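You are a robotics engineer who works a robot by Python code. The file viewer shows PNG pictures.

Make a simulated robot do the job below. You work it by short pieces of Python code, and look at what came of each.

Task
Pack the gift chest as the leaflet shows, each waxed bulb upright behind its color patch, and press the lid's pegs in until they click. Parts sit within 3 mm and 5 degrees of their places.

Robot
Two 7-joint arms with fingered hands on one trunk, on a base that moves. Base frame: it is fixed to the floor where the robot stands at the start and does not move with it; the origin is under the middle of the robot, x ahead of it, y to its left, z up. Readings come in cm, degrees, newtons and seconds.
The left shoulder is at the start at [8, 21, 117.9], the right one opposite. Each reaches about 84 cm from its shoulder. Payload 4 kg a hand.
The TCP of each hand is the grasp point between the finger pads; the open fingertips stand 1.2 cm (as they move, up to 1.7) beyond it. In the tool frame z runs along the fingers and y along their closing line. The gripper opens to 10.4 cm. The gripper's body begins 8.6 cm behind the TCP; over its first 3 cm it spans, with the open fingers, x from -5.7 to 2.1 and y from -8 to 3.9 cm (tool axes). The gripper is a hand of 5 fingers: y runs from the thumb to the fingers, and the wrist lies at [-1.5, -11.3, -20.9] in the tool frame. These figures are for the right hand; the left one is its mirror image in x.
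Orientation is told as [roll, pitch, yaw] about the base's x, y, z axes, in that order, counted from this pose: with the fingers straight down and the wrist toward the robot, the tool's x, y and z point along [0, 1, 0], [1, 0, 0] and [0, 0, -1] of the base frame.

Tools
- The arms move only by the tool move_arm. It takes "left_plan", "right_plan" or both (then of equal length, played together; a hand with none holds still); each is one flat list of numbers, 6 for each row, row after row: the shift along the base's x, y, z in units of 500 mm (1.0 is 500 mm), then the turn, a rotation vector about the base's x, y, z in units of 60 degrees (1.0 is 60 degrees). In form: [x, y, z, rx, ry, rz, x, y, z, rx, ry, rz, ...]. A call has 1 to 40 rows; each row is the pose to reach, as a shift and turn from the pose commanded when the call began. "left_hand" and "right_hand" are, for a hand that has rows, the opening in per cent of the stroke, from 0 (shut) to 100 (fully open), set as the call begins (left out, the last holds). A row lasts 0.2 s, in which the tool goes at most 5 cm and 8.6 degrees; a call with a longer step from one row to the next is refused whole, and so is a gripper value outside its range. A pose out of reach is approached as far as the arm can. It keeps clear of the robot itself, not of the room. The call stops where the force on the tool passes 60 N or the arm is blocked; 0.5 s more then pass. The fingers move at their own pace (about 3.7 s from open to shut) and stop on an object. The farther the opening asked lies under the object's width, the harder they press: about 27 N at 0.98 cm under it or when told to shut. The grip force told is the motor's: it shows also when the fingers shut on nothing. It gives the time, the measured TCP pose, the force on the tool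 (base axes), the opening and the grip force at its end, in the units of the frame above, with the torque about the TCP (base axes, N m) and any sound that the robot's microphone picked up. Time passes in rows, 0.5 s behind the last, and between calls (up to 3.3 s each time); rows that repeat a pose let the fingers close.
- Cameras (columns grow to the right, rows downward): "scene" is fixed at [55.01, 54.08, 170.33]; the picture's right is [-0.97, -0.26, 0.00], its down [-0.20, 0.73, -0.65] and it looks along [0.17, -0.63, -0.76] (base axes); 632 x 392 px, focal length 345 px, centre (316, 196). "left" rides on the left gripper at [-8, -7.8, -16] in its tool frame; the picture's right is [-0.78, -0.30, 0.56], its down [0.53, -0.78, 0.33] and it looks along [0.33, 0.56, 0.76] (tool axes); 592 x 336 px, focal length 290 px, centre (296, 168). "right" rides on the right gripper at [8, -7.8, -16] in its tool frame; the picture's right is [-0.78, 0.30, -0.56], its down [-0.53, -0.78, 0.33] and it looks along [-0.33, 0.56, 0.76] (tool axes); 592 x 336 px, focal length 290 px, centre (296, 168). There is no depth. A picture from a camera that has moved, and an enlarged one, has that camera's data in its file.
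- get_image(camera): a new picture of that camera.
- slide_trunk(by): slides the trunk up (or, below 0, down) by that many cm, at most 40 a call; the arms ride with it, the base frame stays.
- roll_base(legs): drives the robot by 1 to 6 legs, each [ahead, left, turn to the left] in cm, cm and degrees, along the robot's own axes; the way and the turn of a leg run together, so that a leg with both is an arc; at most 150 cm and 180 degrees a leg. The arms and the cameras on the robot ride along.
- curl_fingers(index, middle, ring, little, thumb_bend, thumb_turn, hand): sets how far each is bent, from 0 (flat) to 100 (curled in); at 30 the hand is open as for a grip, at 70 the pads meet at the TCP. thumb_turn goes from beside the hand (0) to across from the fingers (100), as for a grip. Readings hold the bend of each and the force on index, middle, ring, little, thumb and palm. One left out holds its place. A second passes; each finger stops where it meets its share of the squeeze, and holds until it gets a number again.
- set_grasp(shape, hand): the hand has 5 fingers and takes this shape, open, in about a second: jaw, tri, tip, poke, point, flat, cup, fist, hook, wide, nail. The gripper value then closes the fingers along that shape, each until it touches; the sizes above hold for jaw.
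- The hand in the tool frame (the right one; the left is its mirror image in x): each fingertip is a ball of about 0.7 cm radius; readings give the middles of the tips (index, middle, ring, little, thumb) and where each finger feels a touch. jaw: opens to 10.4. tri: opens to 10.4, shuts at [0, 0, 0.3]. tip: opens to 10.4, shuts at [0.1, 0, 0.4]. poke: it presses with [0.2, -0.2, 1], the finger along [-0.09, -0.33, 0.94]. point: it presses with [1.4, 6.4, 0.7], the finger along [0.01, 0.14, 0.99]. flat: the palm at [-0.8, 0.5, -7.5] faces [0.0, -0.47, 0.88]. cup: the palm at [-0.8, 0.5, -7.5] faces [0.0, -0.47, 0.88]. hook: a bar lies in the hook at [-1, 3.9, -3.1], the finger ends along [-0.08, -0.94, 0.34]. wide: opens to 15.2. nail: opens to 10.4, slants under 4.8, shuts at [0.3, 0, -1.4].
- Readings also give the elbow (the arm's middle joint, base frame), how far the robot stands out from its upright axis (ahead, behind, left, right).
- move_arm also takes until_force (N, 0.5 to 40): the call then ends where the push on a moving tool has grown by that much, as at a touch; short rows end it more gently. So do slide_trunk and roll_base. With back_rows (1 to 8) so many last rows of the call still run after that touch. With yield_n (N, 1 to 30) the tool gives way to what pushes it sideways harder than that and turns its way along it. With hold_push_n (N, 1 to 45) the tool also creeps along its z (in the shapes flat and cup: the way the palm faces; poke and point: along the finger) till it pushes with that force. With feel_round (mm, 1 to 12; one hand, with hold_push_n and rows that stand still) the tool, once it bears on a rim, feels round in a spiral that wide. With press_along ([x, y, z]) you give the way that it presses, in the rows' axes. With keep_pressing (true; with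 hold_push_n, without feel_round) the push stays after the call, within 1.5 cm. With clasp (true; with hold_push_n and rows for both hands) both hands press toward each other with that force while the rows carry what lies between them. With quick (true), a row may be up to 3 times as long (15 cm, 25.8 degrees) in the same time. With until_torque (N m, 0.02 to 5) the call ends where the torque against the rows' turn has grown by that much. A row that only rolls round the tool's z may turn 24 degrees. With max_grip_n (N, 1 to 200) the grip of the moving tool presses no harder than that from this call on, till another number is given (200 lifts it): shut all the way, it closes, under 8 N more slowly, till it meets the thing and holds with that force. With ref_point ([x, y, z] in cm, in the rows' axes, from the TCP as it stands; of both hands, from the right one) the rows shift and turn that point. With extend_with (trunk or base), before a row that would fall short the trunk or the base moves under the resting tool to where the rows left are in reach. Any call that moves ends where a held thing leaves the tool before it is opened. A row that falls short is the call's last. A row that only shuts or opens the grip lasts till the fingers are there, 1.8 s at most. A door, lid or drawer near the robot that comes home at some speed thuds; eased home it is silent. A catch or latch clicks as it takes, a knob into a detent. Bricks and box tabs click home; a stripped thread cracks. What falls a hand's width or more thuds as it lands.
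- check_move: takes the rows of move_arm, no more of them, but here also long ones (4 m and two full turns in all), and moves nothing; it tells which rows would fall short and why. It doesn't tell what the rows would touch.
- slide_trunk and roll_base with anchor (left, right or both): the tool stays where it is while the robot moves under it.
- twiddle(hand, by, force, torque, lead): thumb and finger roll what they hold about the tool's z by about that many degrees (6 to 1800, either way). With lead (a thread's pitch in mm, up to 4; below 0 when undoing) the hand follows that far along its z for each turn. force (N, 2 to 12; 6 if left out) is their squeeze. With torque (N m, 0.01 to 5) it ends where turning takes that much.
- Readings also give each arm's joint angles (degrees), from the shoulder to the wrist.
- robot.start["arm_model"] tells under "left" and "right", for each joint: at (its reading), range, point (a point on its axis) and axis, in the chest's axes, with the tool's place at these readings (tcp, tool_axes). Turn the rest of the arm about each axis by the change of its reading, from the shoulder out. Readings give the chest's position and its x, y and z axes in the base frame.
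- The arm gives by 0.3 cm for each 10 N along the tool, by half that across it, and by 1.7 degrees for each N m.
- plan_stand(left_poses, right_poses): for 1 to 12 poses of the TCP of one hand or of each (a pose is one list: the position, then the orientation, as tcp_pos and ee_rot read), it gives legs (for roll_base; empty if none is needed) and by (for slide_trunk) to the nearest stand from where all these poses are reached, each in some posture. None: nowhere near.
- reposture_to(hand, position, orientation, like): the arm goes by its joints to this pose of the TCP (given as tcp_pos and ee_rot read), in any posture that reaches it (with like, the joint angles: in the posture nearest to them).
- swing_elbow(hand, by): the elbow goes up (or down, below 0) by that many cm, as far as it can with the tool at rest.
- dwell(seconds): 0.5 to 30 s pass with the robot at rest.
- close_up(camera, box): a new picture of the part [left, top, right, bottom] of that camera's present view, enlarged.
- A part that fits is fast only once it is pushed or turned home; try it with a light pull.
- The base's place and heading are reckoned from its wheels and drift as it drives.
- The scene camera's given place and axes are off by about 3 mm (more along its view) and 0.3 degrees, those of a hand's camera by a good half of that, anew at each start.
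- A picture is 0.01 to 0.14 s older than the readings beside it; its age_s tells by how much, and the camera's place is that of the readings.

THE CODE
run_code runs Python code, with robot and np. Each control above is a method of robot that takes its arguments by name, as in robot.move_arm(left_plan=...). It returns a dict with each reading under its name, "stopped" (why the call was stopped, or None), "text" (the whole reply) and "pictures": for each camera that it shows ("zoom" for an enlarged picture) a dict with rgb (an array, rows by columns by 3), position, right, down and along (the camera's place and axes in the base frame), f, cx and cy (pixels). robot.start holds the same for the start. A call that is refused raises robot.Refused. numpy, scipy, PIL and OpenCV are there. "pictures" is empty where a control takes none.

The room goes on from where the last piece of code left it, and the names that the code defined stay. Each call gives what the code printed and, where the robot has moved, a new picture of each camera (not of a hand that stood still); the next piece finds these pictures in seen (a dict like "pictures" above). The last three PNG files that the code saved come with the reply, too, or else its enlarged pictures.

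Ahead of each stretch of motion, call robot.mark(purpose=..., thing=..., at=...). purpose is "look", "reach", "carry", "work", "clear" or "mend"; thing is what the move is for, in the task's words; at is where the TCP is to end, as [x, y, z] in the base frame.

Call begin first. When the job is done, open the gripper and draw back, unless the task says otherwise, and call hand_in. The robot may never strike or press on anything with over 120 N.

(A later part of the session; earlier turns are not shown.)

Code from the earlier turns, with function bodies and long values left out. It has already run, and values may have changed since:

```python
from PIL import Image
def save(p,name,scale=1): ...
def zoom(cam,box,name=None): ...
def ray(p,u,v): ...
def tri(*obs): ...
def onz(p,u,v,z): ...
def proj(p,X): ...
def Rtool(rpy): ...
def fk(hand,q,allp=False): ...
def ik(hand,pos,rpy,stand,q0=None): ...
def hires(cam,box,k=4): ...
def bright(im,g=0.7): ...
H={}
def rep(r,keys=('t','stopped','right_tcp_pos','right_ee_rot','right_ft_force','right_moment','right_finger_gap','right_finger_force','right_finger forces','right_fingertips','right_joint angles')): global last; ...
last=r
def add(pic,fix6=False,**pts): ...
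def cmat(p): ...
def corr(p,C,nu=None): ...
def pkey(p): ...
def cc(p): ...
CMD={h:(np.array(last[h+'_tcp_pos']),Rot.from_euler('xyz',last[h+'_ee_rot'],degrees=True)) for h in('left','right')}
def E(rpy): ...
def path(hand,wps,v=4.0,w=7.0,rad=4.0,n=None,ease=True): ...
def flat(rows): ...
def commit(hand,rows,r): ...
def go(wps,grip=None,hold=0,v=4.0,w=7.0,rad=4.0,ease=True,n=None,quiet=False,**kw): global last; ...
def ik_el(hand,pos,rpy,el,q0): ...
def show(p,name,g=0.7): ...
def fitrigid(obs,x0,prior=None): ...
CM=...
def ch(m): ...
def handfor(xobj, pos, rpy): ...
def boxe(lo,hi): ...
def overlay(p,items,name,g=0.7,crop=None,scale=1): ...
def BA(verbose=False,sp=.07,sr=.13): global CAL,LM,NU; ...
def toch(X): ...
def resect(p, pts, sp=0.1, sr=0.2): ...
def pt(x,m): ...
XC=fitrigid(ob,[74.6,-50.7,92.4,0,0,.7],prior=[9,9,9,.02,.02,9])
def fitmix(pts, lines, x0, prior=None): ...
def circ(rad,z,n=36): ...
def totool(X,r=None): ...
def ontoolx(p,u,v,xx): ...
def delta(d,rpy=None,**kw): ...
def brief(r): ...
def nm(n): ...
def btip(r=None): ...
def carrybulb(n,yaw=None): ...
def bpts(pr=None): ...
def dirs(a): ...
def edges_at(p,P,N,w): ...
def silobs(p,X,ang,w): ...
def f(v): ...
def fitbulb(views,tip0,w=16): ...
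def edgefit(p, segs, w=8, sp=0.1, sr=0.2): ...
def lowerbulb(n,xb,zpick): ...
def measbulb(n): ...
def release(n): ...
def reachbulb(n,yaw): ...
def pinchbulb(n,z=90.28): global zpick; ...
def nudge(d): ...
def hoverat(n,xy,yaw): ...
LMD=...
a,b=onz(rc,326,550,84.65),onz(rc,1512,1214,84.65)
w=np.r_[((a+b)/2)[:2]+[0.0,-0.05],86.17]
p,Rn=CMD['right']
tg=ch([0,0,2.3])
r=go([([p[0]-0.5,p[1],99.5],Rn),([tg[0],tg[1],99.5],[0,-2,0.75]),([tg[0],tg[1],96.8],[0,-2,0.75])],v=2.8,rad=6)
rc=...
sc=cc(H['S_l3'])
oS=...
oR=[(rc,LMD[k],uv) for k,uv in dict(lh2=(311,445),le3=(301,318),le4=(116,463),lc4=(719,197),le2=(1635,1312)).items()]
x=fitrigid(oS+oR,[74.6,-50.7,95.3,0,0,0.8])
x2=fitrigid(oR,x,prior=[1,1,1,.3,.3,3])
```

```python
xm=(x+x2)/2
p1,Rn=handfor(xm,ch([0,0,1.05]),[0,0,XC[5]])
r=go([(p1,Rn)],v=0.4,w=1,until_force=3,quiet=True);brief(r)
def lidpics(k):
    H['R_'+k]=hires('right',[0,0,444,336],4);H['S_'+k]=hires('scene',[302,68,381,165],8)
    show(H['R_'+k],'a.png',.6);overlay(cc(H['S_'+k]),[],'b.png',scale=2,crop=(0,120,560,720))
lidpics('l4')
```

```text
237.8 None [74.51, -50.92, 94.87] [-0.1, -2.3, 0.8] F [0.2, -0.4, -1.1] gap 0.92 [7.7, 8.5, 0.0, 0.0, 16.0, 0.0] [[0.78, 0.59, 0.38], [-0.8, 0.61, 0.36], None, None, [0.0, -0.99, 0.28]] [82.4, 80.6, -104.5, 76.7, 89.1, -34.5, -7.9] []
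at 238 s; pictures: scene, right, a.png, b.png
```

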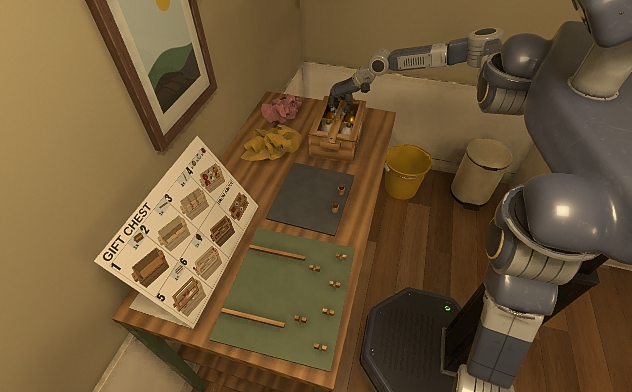

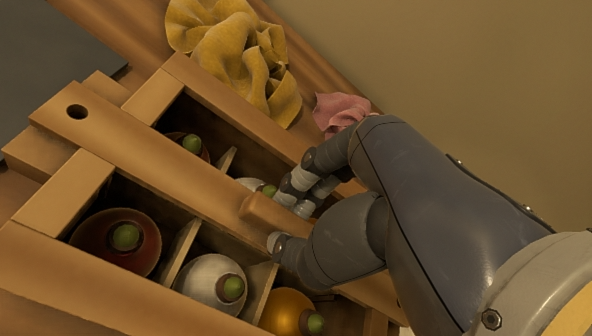

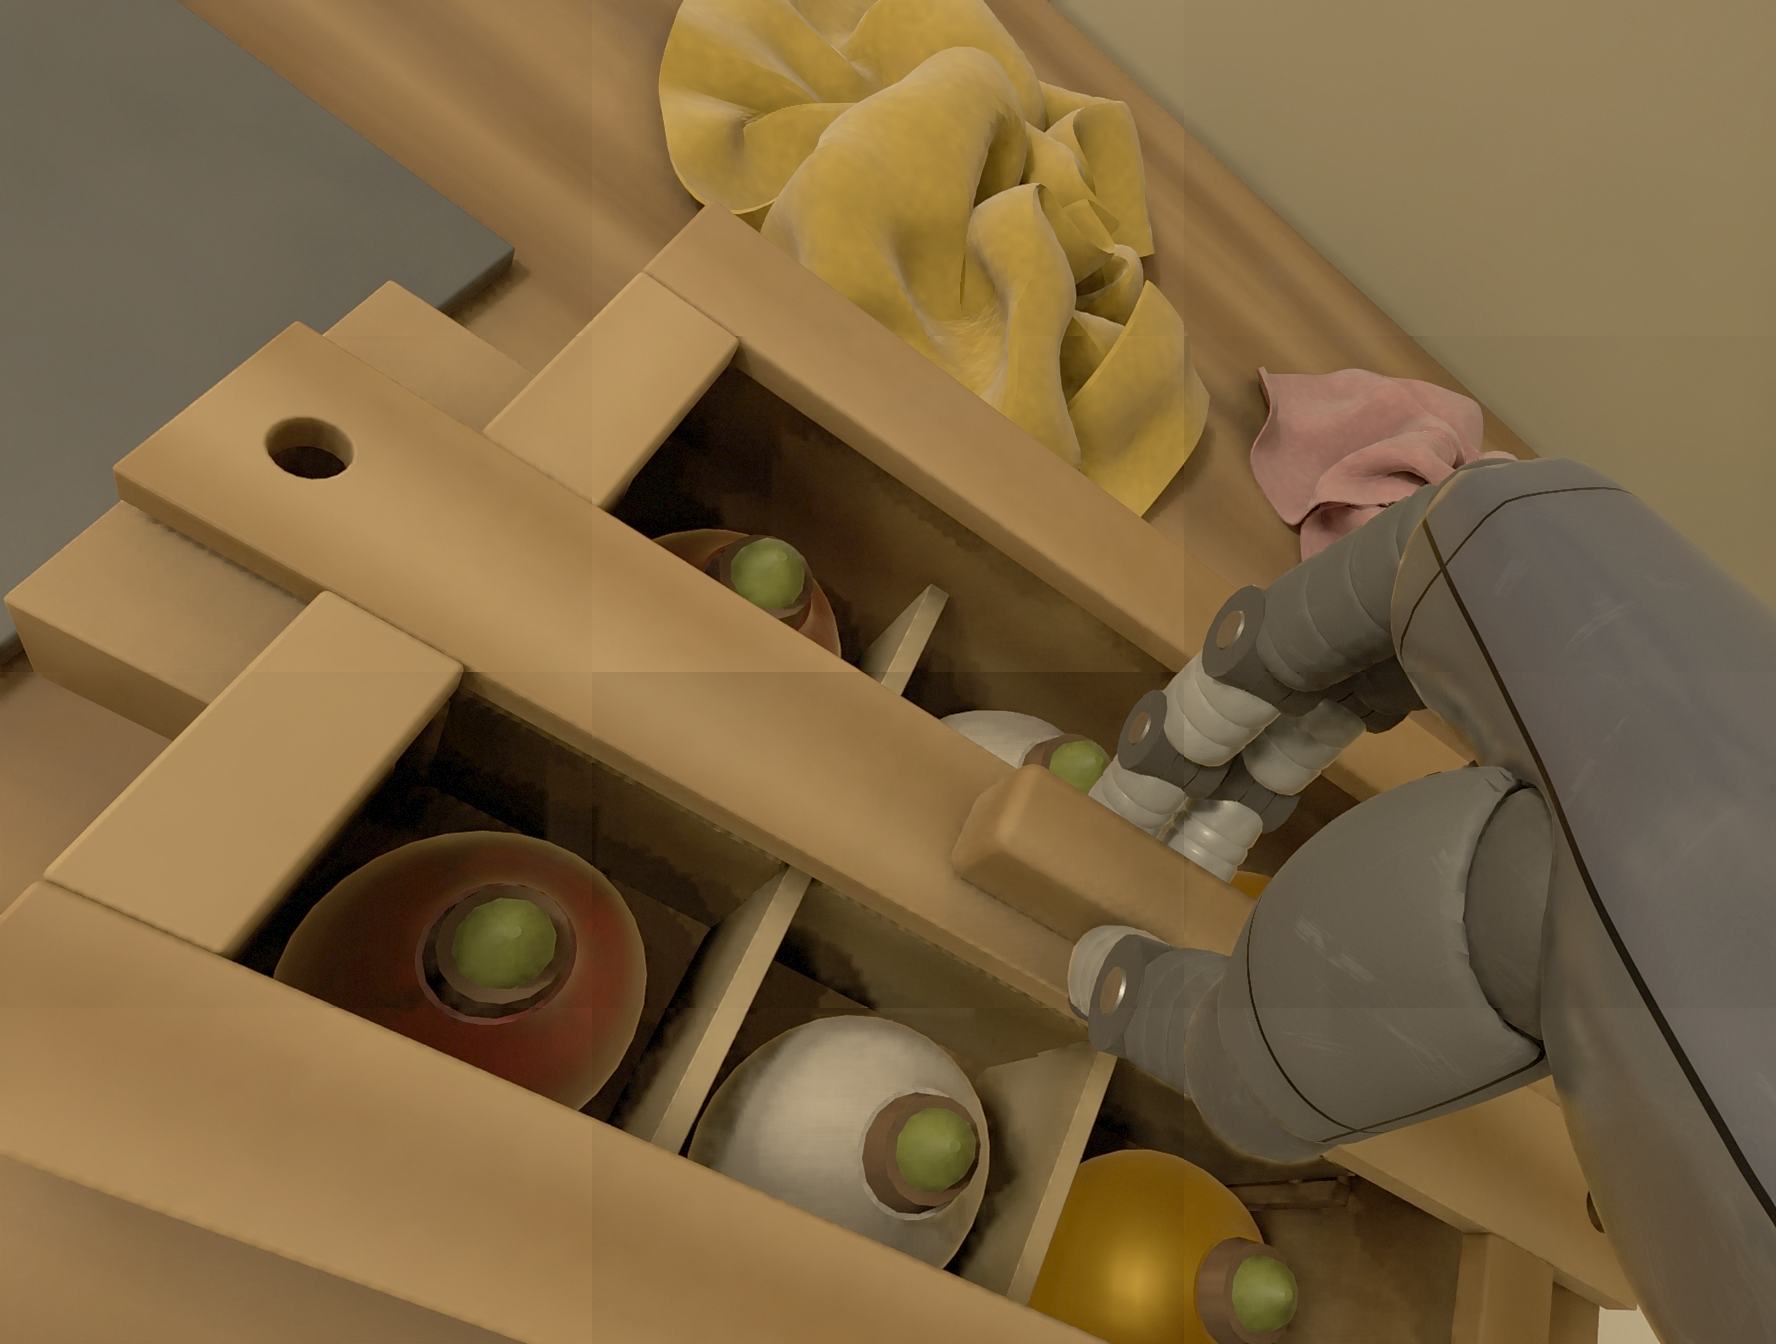

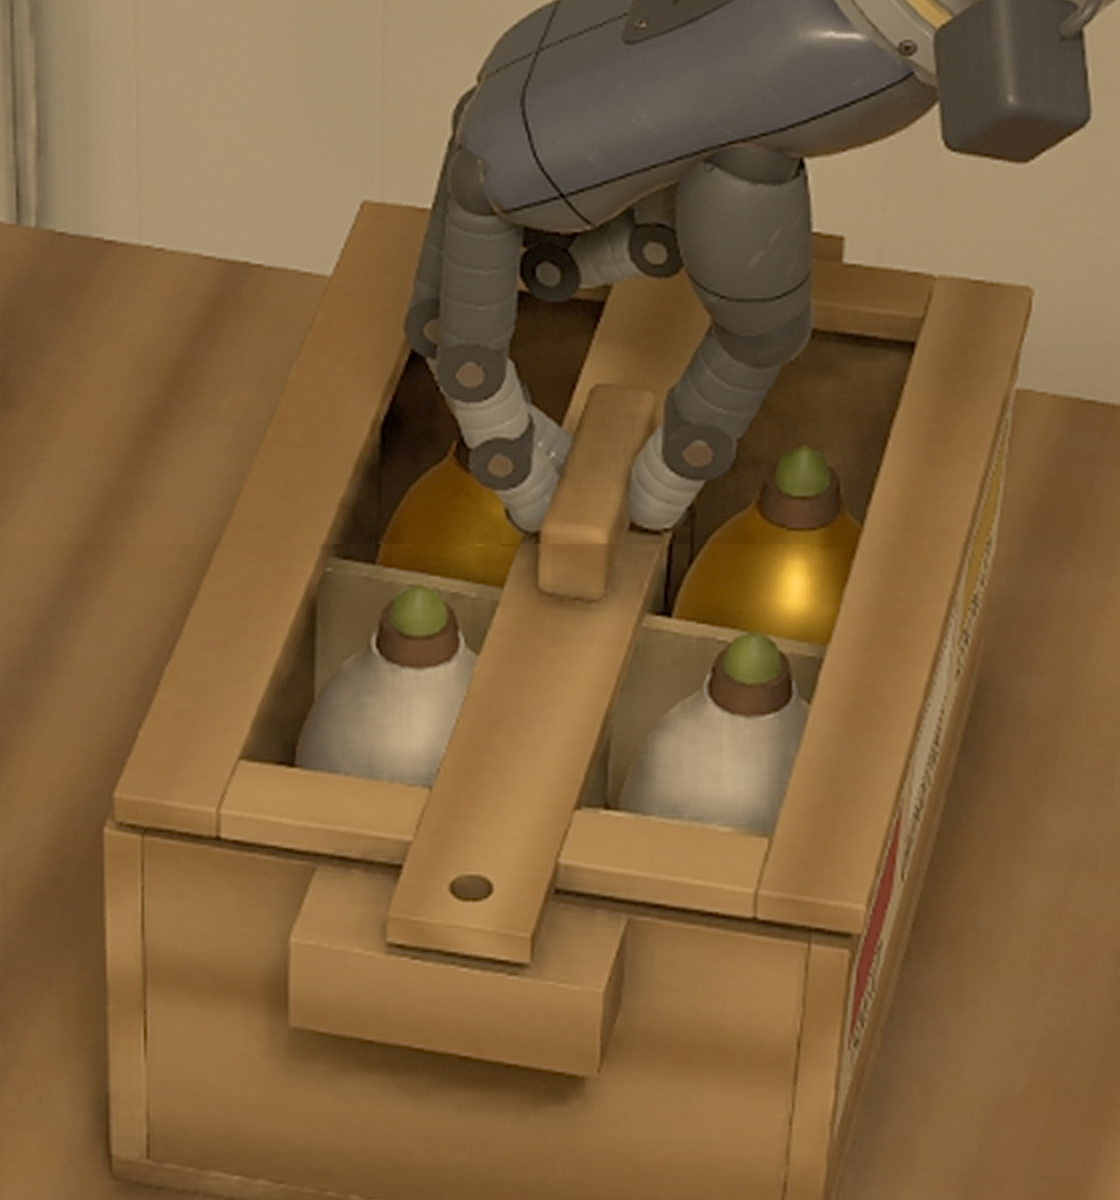

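```python
rc=resect(H['R_l4'],[(ch(CM['lug1']),(391,280)),(ch(CM['lug2']),(4,598)),(ch((-3.48,14.65,-2.45)),(29,666)),(ch((-4.05,0.0,-1.26)),(954,1147)),(ch((7.3,3.98,-4.11)),(950,594))]);sc=cc(H['S_l4'])
oS=[(sc,LMD[k],(u/2,120+v/2)) for k,(u,v) in dict(lh2=(471,888),lc4=(114,793),lc3=(863,910),lc2=(1032,290),lc1=(364,201),le3=(388,915),le4=(532,937)).items()]
oR=[(rc,LMD[k],uv) for k,uv in dict(lh2=(308.5,448),le3=(297,321),le4=(113,467),lc4=(714,201),le2=(1637,1309)).items()]
x=fitrigid(oS+oR,[74.6,-50.7,93.4,0,0,0.8]);print(toch(x[:3]),toch(pt(x,LMD['lh2'])),toch(pt(x,LMD['lh1'])))
x2=fitrigid(oR,x,prior=[1,1,1,.3,.3,3]);print(toch(pt(x2,LMD['lh2'])),toch(pt(x2,LMD['lh1'])))
```

```text
resect [-0.1  -0.   -0.02 -0.17 -0.05  0.22] [[1.8, -3.2], [-3.4, -0.8], [3.2, 4.9], [-1.5, -2.0], [0.3, 1.3]]
fit [ 74.48 -50.81  93.37   0.13   0.81   1.12] res [[-0.0, 0.7], [-0.4, 2.6], [-0.1, -1.2], [-1.6, -2.2], [-2.0, 0.2], [-1.2, 0.7], [-0.5, 0.5], [3.2, 1.2], [1.2, -1.5], [-2.7, 1.7], [-0.7, -2.5], [-0.9, 2.5]]
[-0.13 -0.08  0.96] [-0.21 13.3   0.99] [ -0.05 -13.46   0.92]
fit [ 74.53 -50.75  93.32  -0.3    0.84   0.98] res [[2.6, 0.3], [1.2, -0.8], [-1.4, 0.5], [-2.7, -0.9], [-0.2, 0.8]]
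[-0.13 13.36  0.84] [ -0.03 -13.39   0.98]
at 238 s; pictures: none, as the robot has not moved
```

```python
xm=0.7*x+0.3*x2
p1,Rn=handfor(xm,ch([0,0,1.0]),[0,0,XC[5]])
r=go([(p1,Rn),(p1-[0,0,0.22],Rn)],v=0.1,w=0.4,rad=0.02,ease=False,quiet=True);brief(r)
lidpics('l5')
```

```text
239.3 None [74.67, -50.84, 94.72] [-0.1, -3.3, 0.4] F [-1.4, -0.8, -0.6] gap 0.92 [7.4, 8.6, 0.0, 0.1, 16.0, 0.1] [[0.85, 0.63, 0.33], [-0.72, 0.63, 0.37], None, None, [-0.04, -1.01, 0.41]] [82.9, 80.1, -104.9, 77.4, 87.6, -33.1, -6.6] []
at 239 s; pictures: scene, a.png, b.png
```

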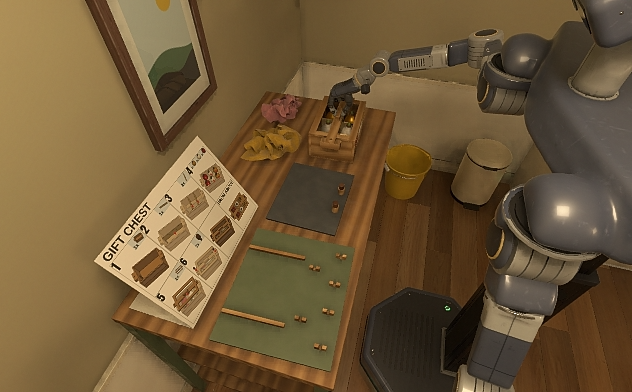

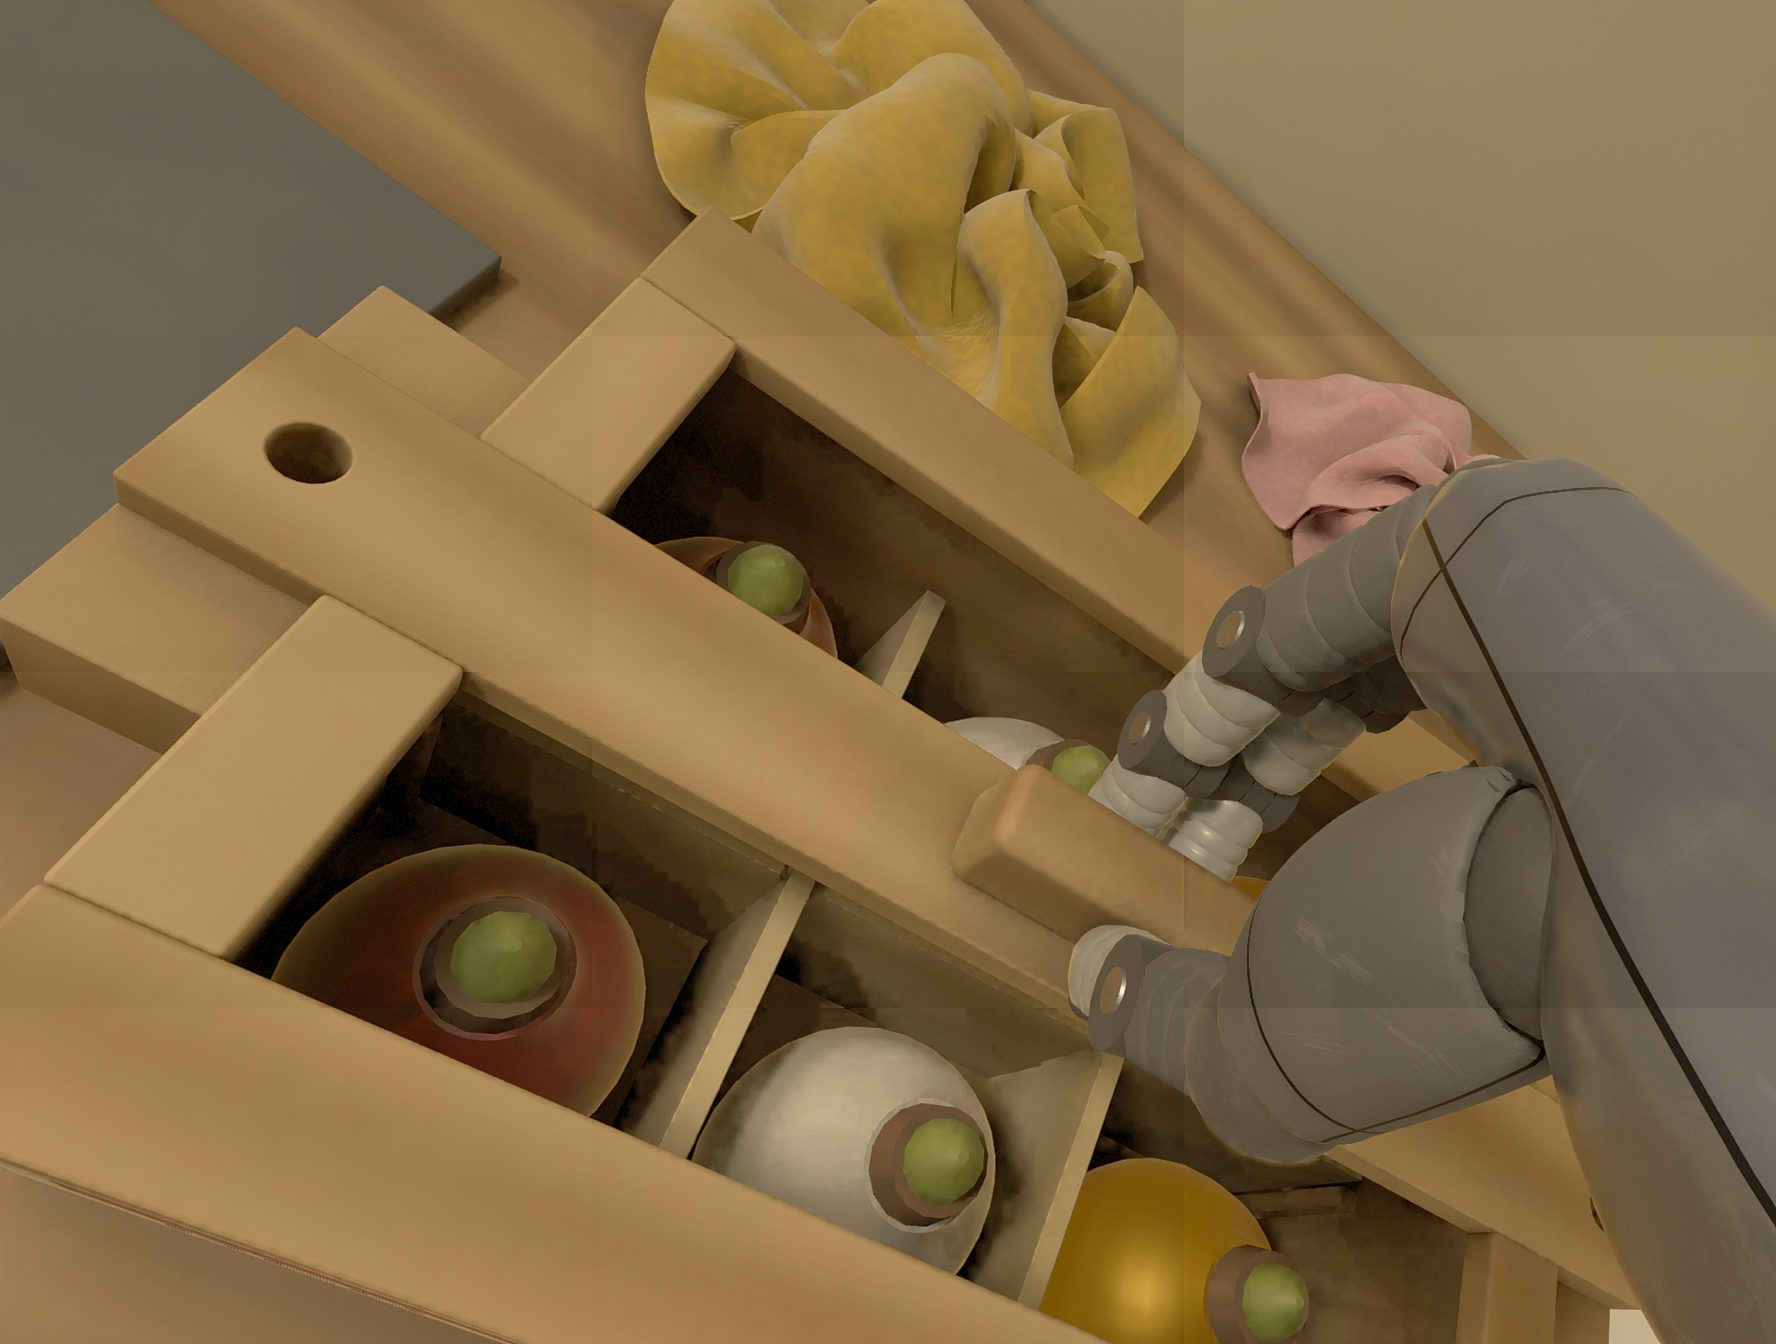

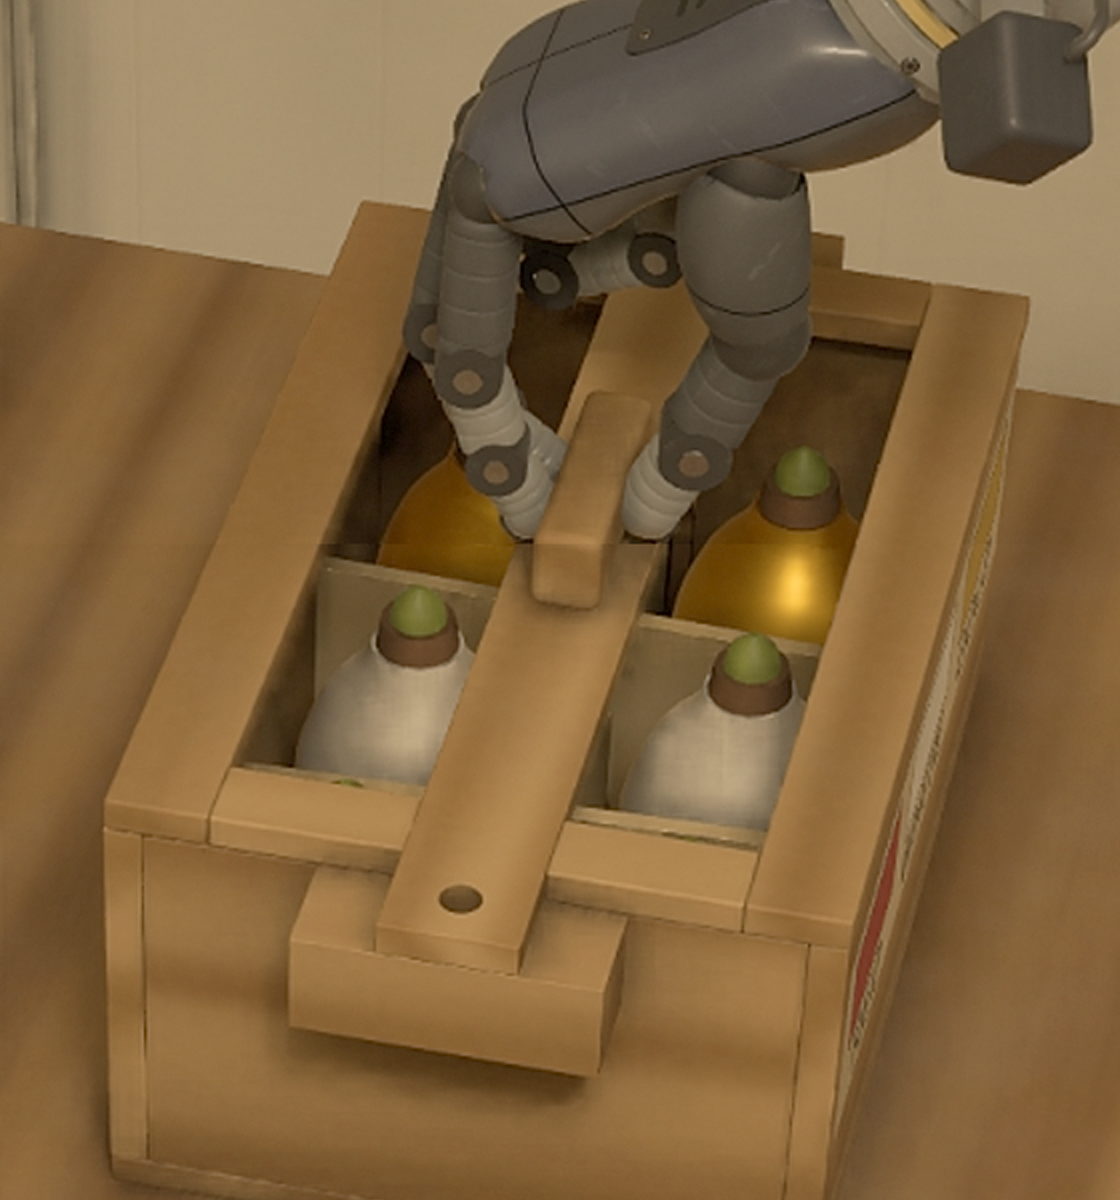

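```python
def farview(name):
    ims=[]
    for box in([318,92,334,102],[358,98,374,108],[302,129,318,139],[347,136,363,146]):
        acc=0
        for i in range(3):
            p=zoom('scene',box);acc=acc+p['rgb'].astype(float)/3
        p=dict(p);p['cam']='scene';p['rgb']=acc.astype(np.uint8)
        overlay(cc(p),[(XC,boxe((-8.35,-12.08,0),(8.35,12.08,0.8)),(0,255,255))],'t.png');ims.append(np.array(Image.open('t.png')))
    import os;os.remove('t.png')
    Image.fromarray(np.vstack([np.hstack(ims[:2]),np.hstack(ims[2:])])).save(name);print(p['f'])
farview('a.png')
s6=cc(H['S_c6'])
ims=[]
for box in([318,92,334,102],[358,98,374,108],[302,129,318,139],[347,136,363,146]):
    c=[(box[0]-302)*8,(box[1]-68)*8,(box[2]-302)*8,(box[3]-68)*8]
    overlay(s6,[(XC,boxe((-8.35,-12.08,-0.001),(8.35,12.08,0)),(0,255,255))],'b.png',crop=c,scale=5);ims.append(np.array(Image.open('b.png')))
Image.fromarray(np.vstack([np.hstack(ims[:2]),np.hstack(ims[2:])])).save('b.png')
```

```text
5524.0
at 239 s; pictures: a.png, b.png
```

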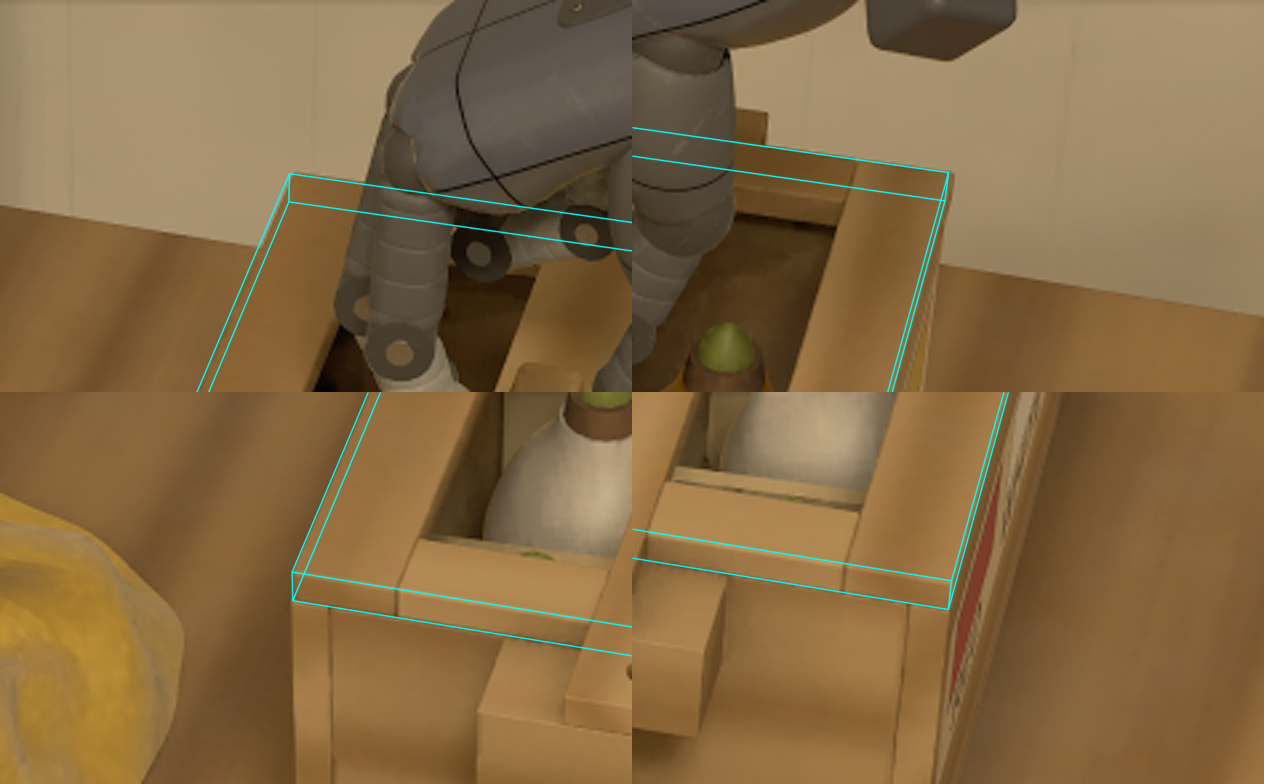

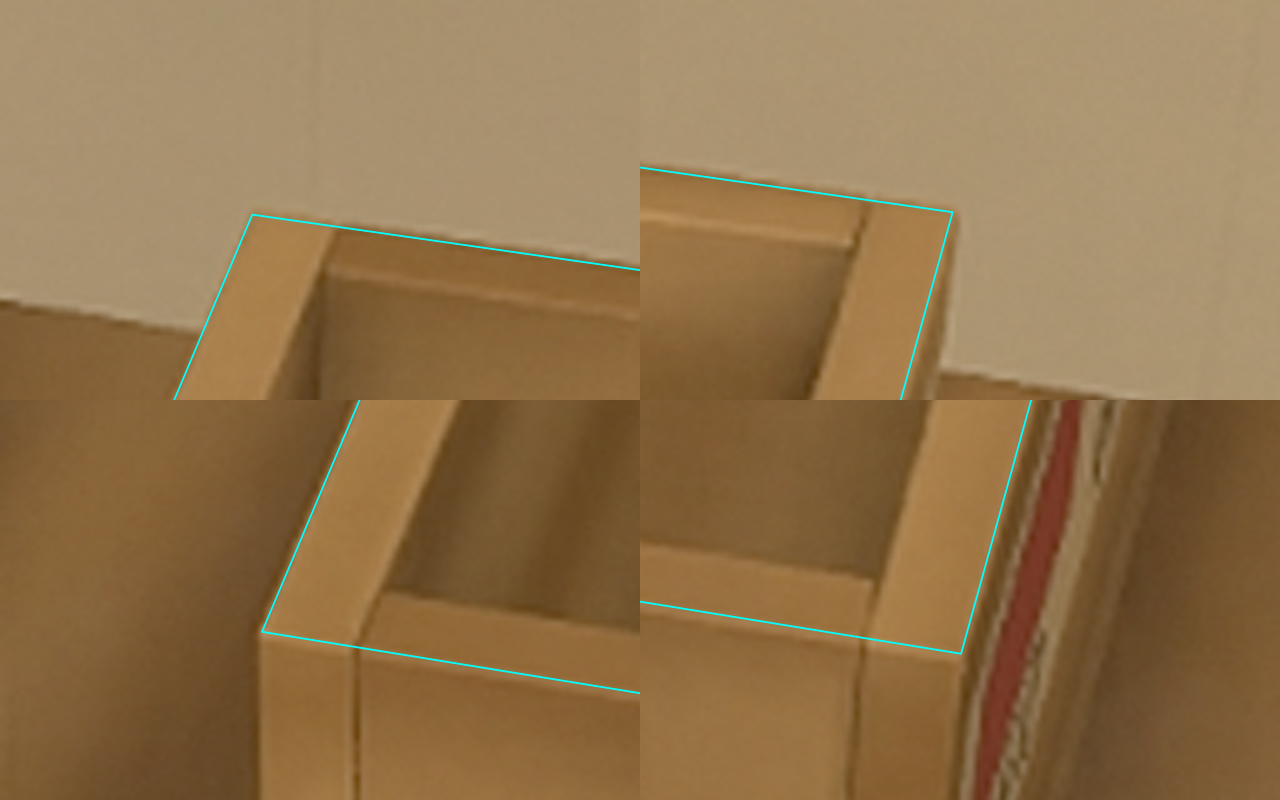

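```python
p,Rn=CMD['right']
robot.mark(purpose='clear',thing='lid',at=(p+[0,0,5]).tolist())
r=go([],grip=32,quiet=True);brief(r)
g=LM['peg2']+[0.08,0.05,-0.45]
robot.mark(purpose='reach',thing='peg',at=g.tolist())
r=go([(p+[0,0,5],Rn),([g[0],g[1],p[2]+4],[0,0,0]),(g+[0,0,3],[0,0,0])],v=3.2,rad=3.5)
H['R_p1']=hires('right',[148,84,444,336],4);H['S_p1']=hires('scene',[302,68,381,215],8)
PE=circ(.9,-0.15)+circ(.9,-1.8)
overlay(cc(H['R_p1']),[(np.r_[LM['peg2'],0,0,0],PE,(0,255,255))],'a.png',.6);show(H['S_p1'],'b.png');farview('c.png')
```

```text
240.8 None [74.71, -50.87, 94.75] [-0.1, -3.3, 0.4] F [-0.2, 0.3, 0.1] gap 3.31 [0.0, 0.1, 0.0, 0.0, 0.1, 0.0] None [82.9, 80.1, -104.8, 77.3, 87.7, -33.2, -6.8] []
t 244.2
stopped None
right_tcp_pos [67.13, -23.16, 88.98]
right_ee_rot [0.2, -0.3, 0.1]
right_ft_force [-0.3, -0.3, -0.2]
right_moment [-0.04, 0.0, -0.02]
right_finger_gap 3.29
right_finger_force 0.1
right_finger forces [0.0, 0.0, 0.0, 0.1, 0.0, 0.0]
right_fingertips [[0.95, 2.28, 0.42], [-0.8, 2.31, 0.43], [-2.48, -0.71, -5.53], [-3.73, -0.83, -6.22], [0.03, -2.48, 0.23]]
right_joint angles [68.4, 66.2, -119.7, 111.9, 19.3, -56.4, 70.4]
* right joints allow a turn about the tool's z of [70.0, -50.0]
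cmd [ 67.15 -23.22  89.14] [0. 0. 0.]
5524.0
at 244 s; pictures: scene, right, a.png, b.png, c.png
```

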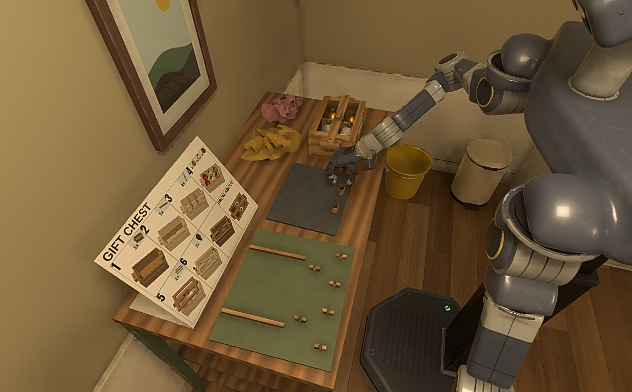

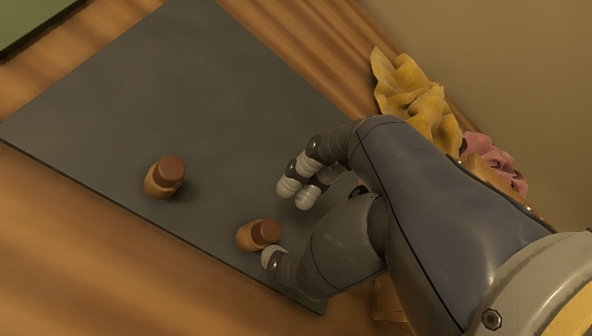

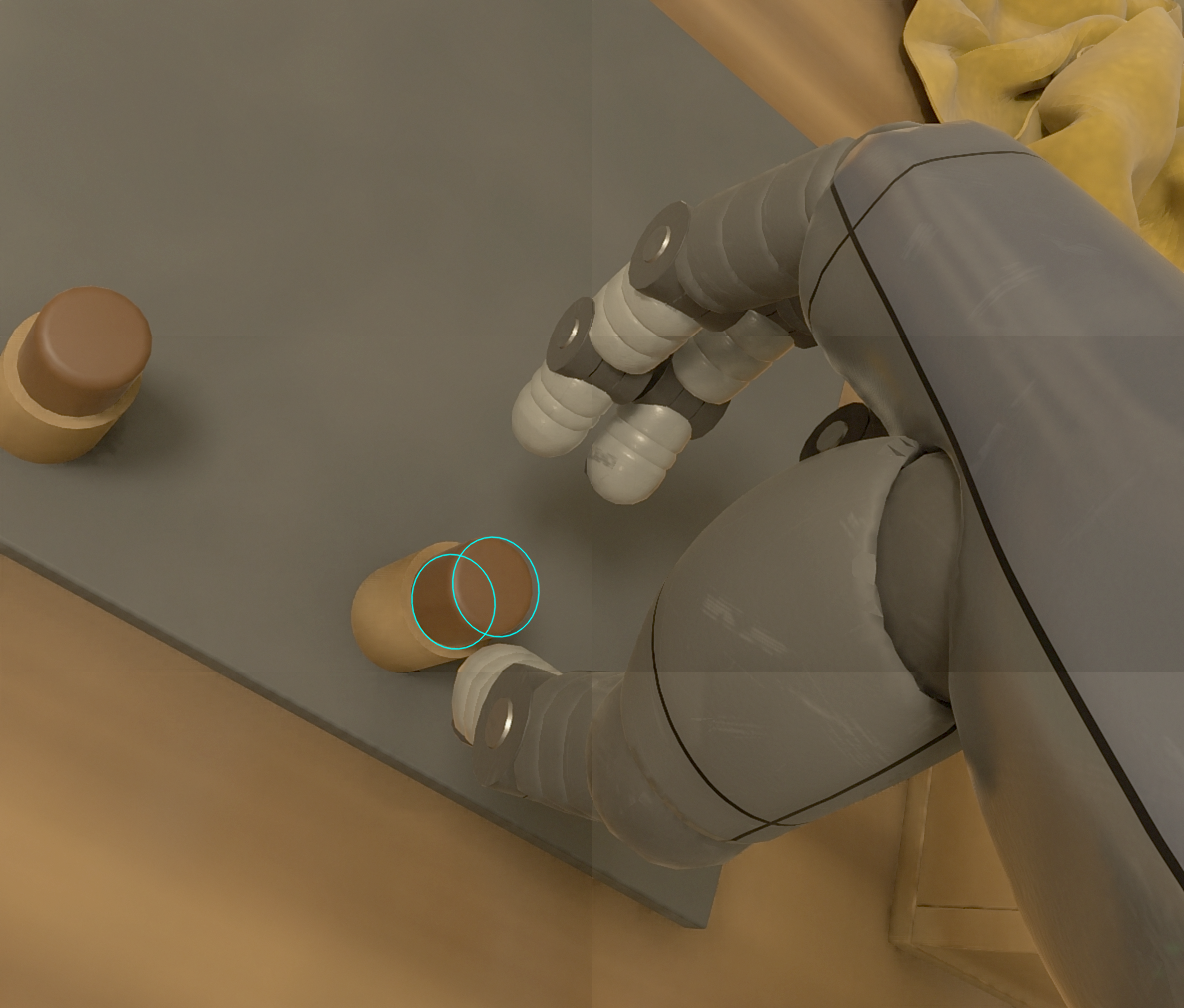

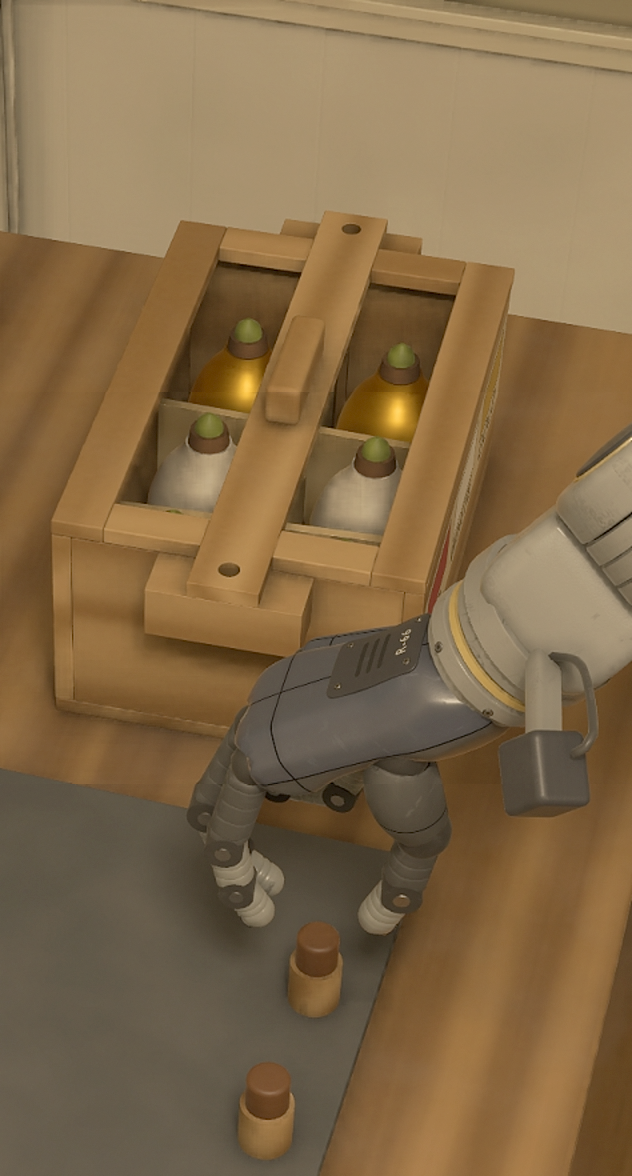

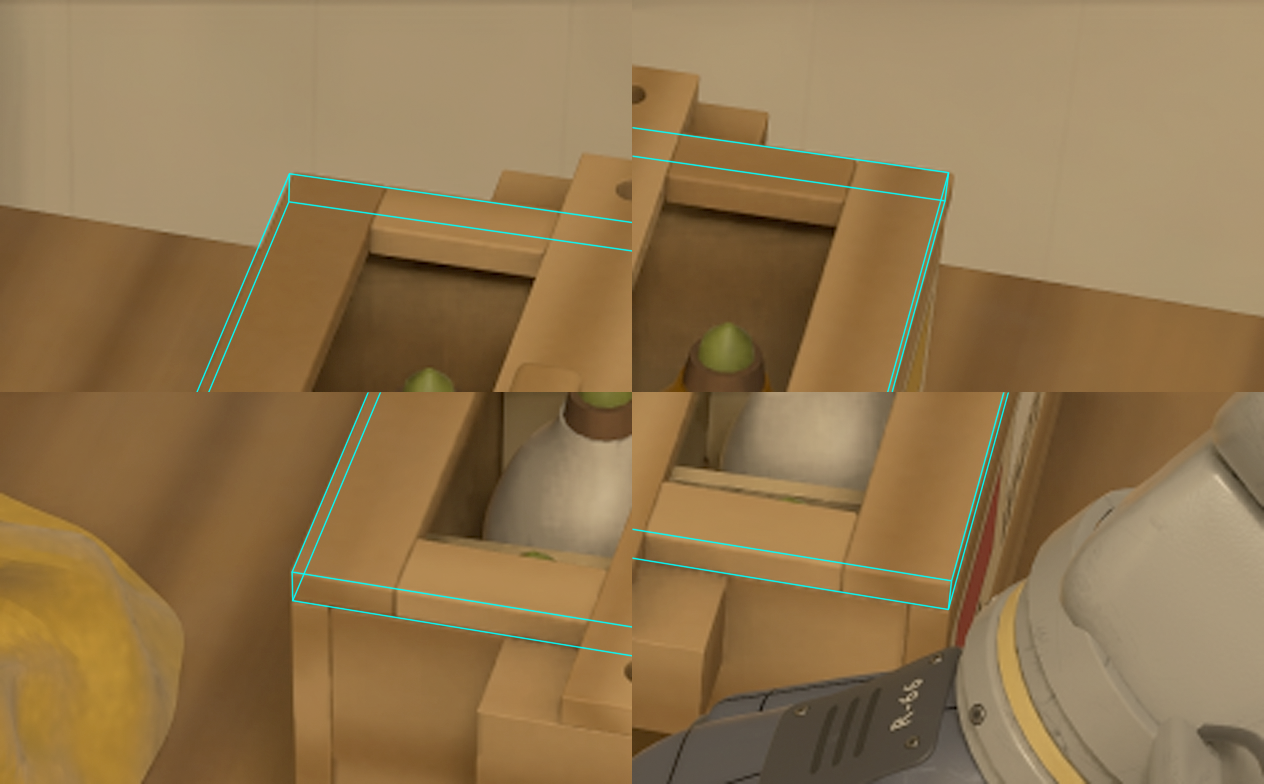

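```python
sc=cc(H['S_p1']);print('lid holes',toch(onz(sc,229,569.5,XC[2]+.8)),toch(onz(sc,351.5,229,XC[2]+.8)),'chest holes',toch(onz(sc,229,584,XC[2])),toch(onz(sc,348.5,243,XC[2])))
r=delta(np.array([67.0,-23.33,86.22])-np.array(last['right_tcp_pos']),v=1.5,quiet=True);brief(r)
r=go([],grip=0,max_grip_n=15)
H['R_p2']=hires('right',[222,168,370,294],8);overlay(cc(H['R_p2']),[(np.r_[LM['peg2'],0,0,0],PE,(0,255,255))],'a.png',.6)
p=zoom('scene',[322,172,362,197]);show(p,'b.png')
```

```text
lid holes [ 0.04 13.45  0.8 ] [ -0.1  -13.52   0.8 ] chest holes [ 0.01 13.45 -0.  ] [ -0.01 -13.49  -0.  ]
245.8 None [67.11, -23.42, 86.25] [0.2, -0.3, 0.1] F [0.1, 0.0, -0.3] gap 3.29 [0.0, 0.1, 0.0, 0.0, 0.1, 0.1] None [69.4, 62.9, -122.5, 108.2, 15.2, -53.3, 70.6] []
t 247.7
stopped None
right_tcp_pos [67.11, -23.42, 86.29]
right_ee_rot [0.1, -0.4, 0.2]
right_ft_force [0.4, 0.0, 1.1]
right_moment [-0.01, -0.01, -0.02]
right_finger_gap 0.69
right_finger_force 12.0
right_finger forces [8.8, 4.7, 0.0, 0.0, 9.8, 0.0]
right_fingertips [[0.87, 1.0, 0.52], [-0.92, 0.71, 0.29], [-2.55, -0.66, -6.08], [-3.58, -0.65, -6.63], [-0.09, -1.46, 0.26]]
right_joint angles [69.4, 62.9, -122.4, 108.3, 15.2, -53.3, 70.6]
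* left_mean force [0.16, 0.13, 0.11]
* right_mean force [0.16, -0.01, 0.42]
* right_touch [[0.69, 0.58, 0.52], [-0.53, 0.27, 0.5], None, None, [-0.02, -0.97, 0.29]]
* right joints allow a turn about the tool's z of [80.0, -50.0]
cmd [ 67.02 -23.39  86.38] [0. 0. 0.]
at 248 s; pictures: scene, right, a.png, b.png
```

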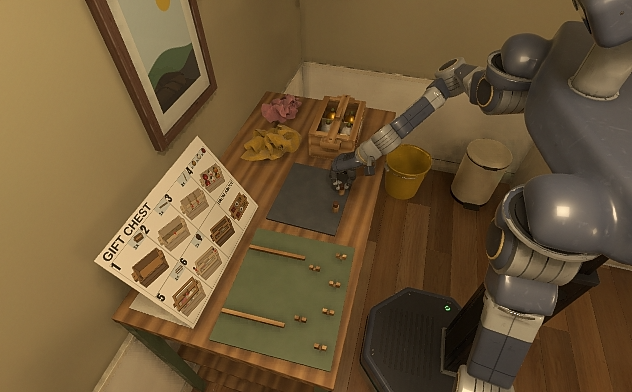

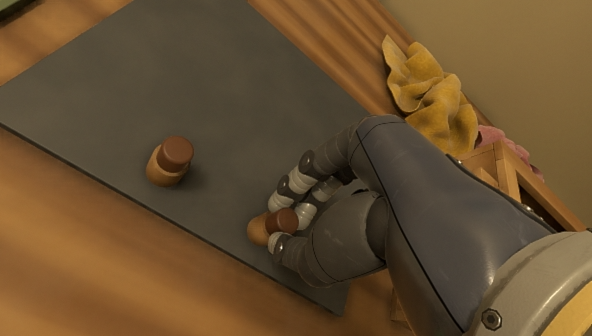

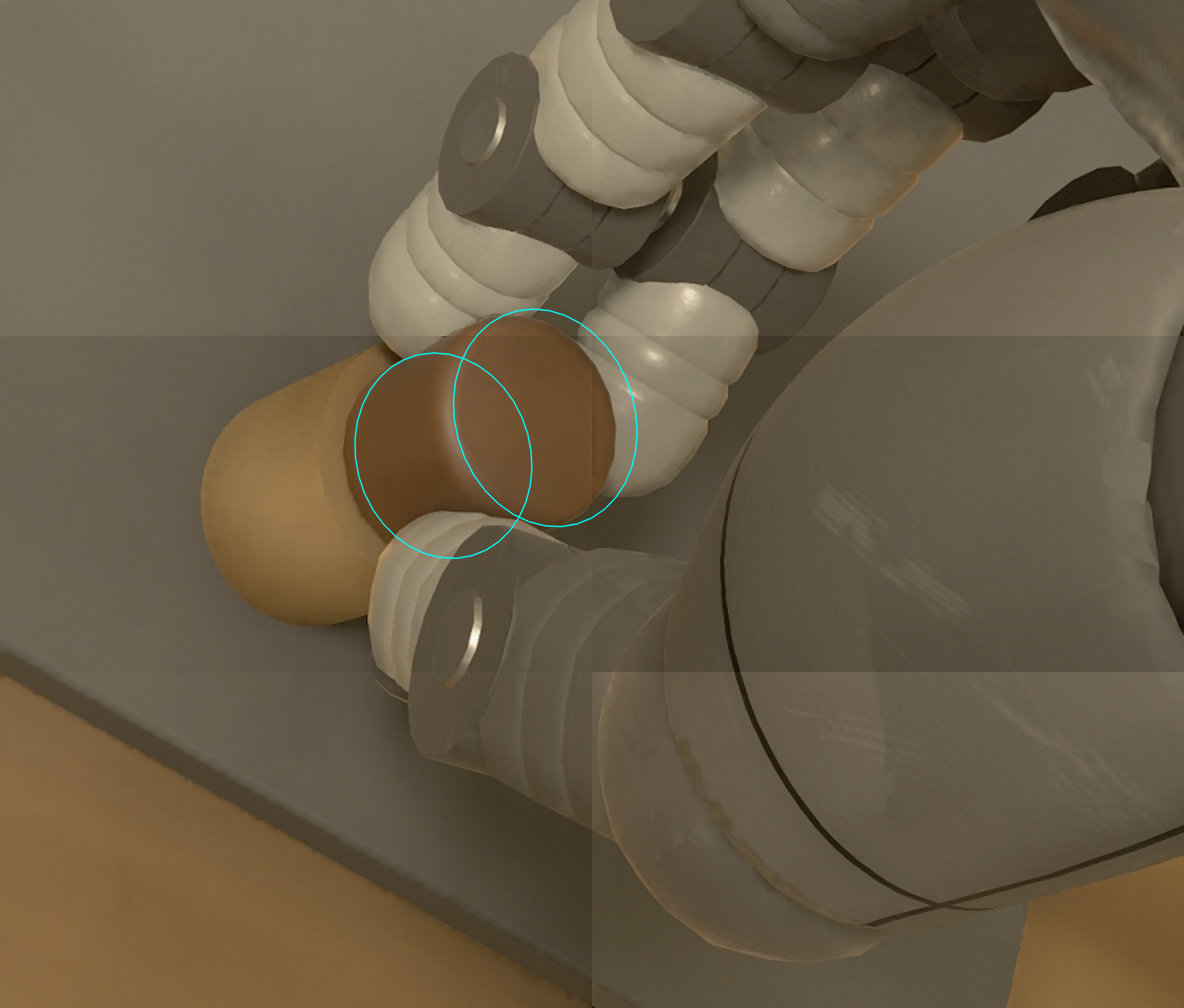

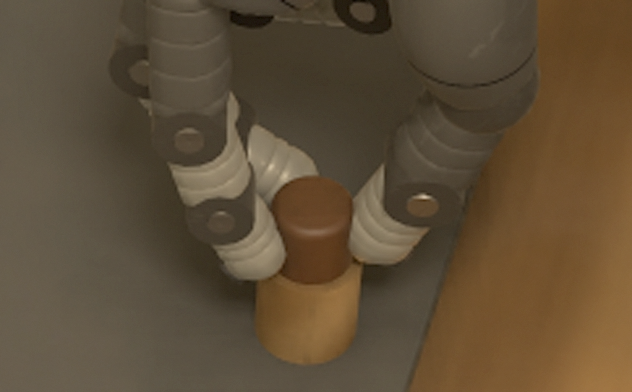

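```python
p,Rn=CMD['right'];tg=ch([-0.05,-13.42,0.8])
W=[([p[0],p[1],101],Rn),([tg[0],tg[1]-0.1,101],Rn),([tg[0],tg[1]-0.1,97.9],Rn)]
c=robot.check_move(right_plan=flat(path('right',W+[([tg[0],tg[1],94.3],Rn)],rad=3)))['text'];print(c)
if 'every row' in c:
    robot.mark(purpose='carry',thing='peg',at=[tg[0],tg[1],94.7])
    r=go(W,v=2.6,rad=5)
    def pegpics(k,box):
        H['R_'+k]=hires('right',[185,168,333,294],8);show(H['R_'+k],'a.png',.6)
        acc=0
        for i in range(3):
            p=zoom('scene',box);acc=acc+p['rgb'].astype(float)/3
        p=dict(p);p['cam']='scene';p['rgb']=acc.astype(np.uint8);H['S_'+k]=p;overlay(p,[],'b.png',scale=2)
    pegpics('p3',[326,78,366,103])
```

```text
every row is in reach
right fingertips at the last pose, as now bent (base frame): [[75.8, -63.4, 93.7], [75.5, -65.2, 93.9], [74.0, -66.8, 100.3], [74.0, -67.9, 100.8], [73.4, -64.4, 93.9]]
t 253.0
stopped None
right_tcp_pos [74.77, -64.29, 97.93]
right_ee_rot [0.2, -0.4, 0.2]
right_ft_force [0.0, 0.2, 0.8]
right_moment [0.03, -0.02, -0.02]
right_finger_gap 0.42
right_finger_force 14.8
right_finger forces [11.8, 3.0, 0.1, 0.0, 13.5, 0.0]
right_fingertips [[1.3, 0.76, 0.34], [-0.93, 0.78, 0.41], [-2.63, -0.53, -6.48], [-3.67, -0.46, -7.06], [-0.3, -1.22, 0.23]]
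right_joint angles [75.5, 78.9, -88.9, 43.7, 105.5, -52.3, -41.2]
* right_touch [[0.98, 0.62, 0.41], [-0.52, 0.45, 0.35], None, None, [-0.11, -0.7, 0.32]]
* right joints allow a turn about the tool's z of [130.0, -30.0]
cmd [ 74.74 -64.25  97.9 ] [0. 0. 0.]
at 253 s; pictures: scene, right, a.png, b.png
```

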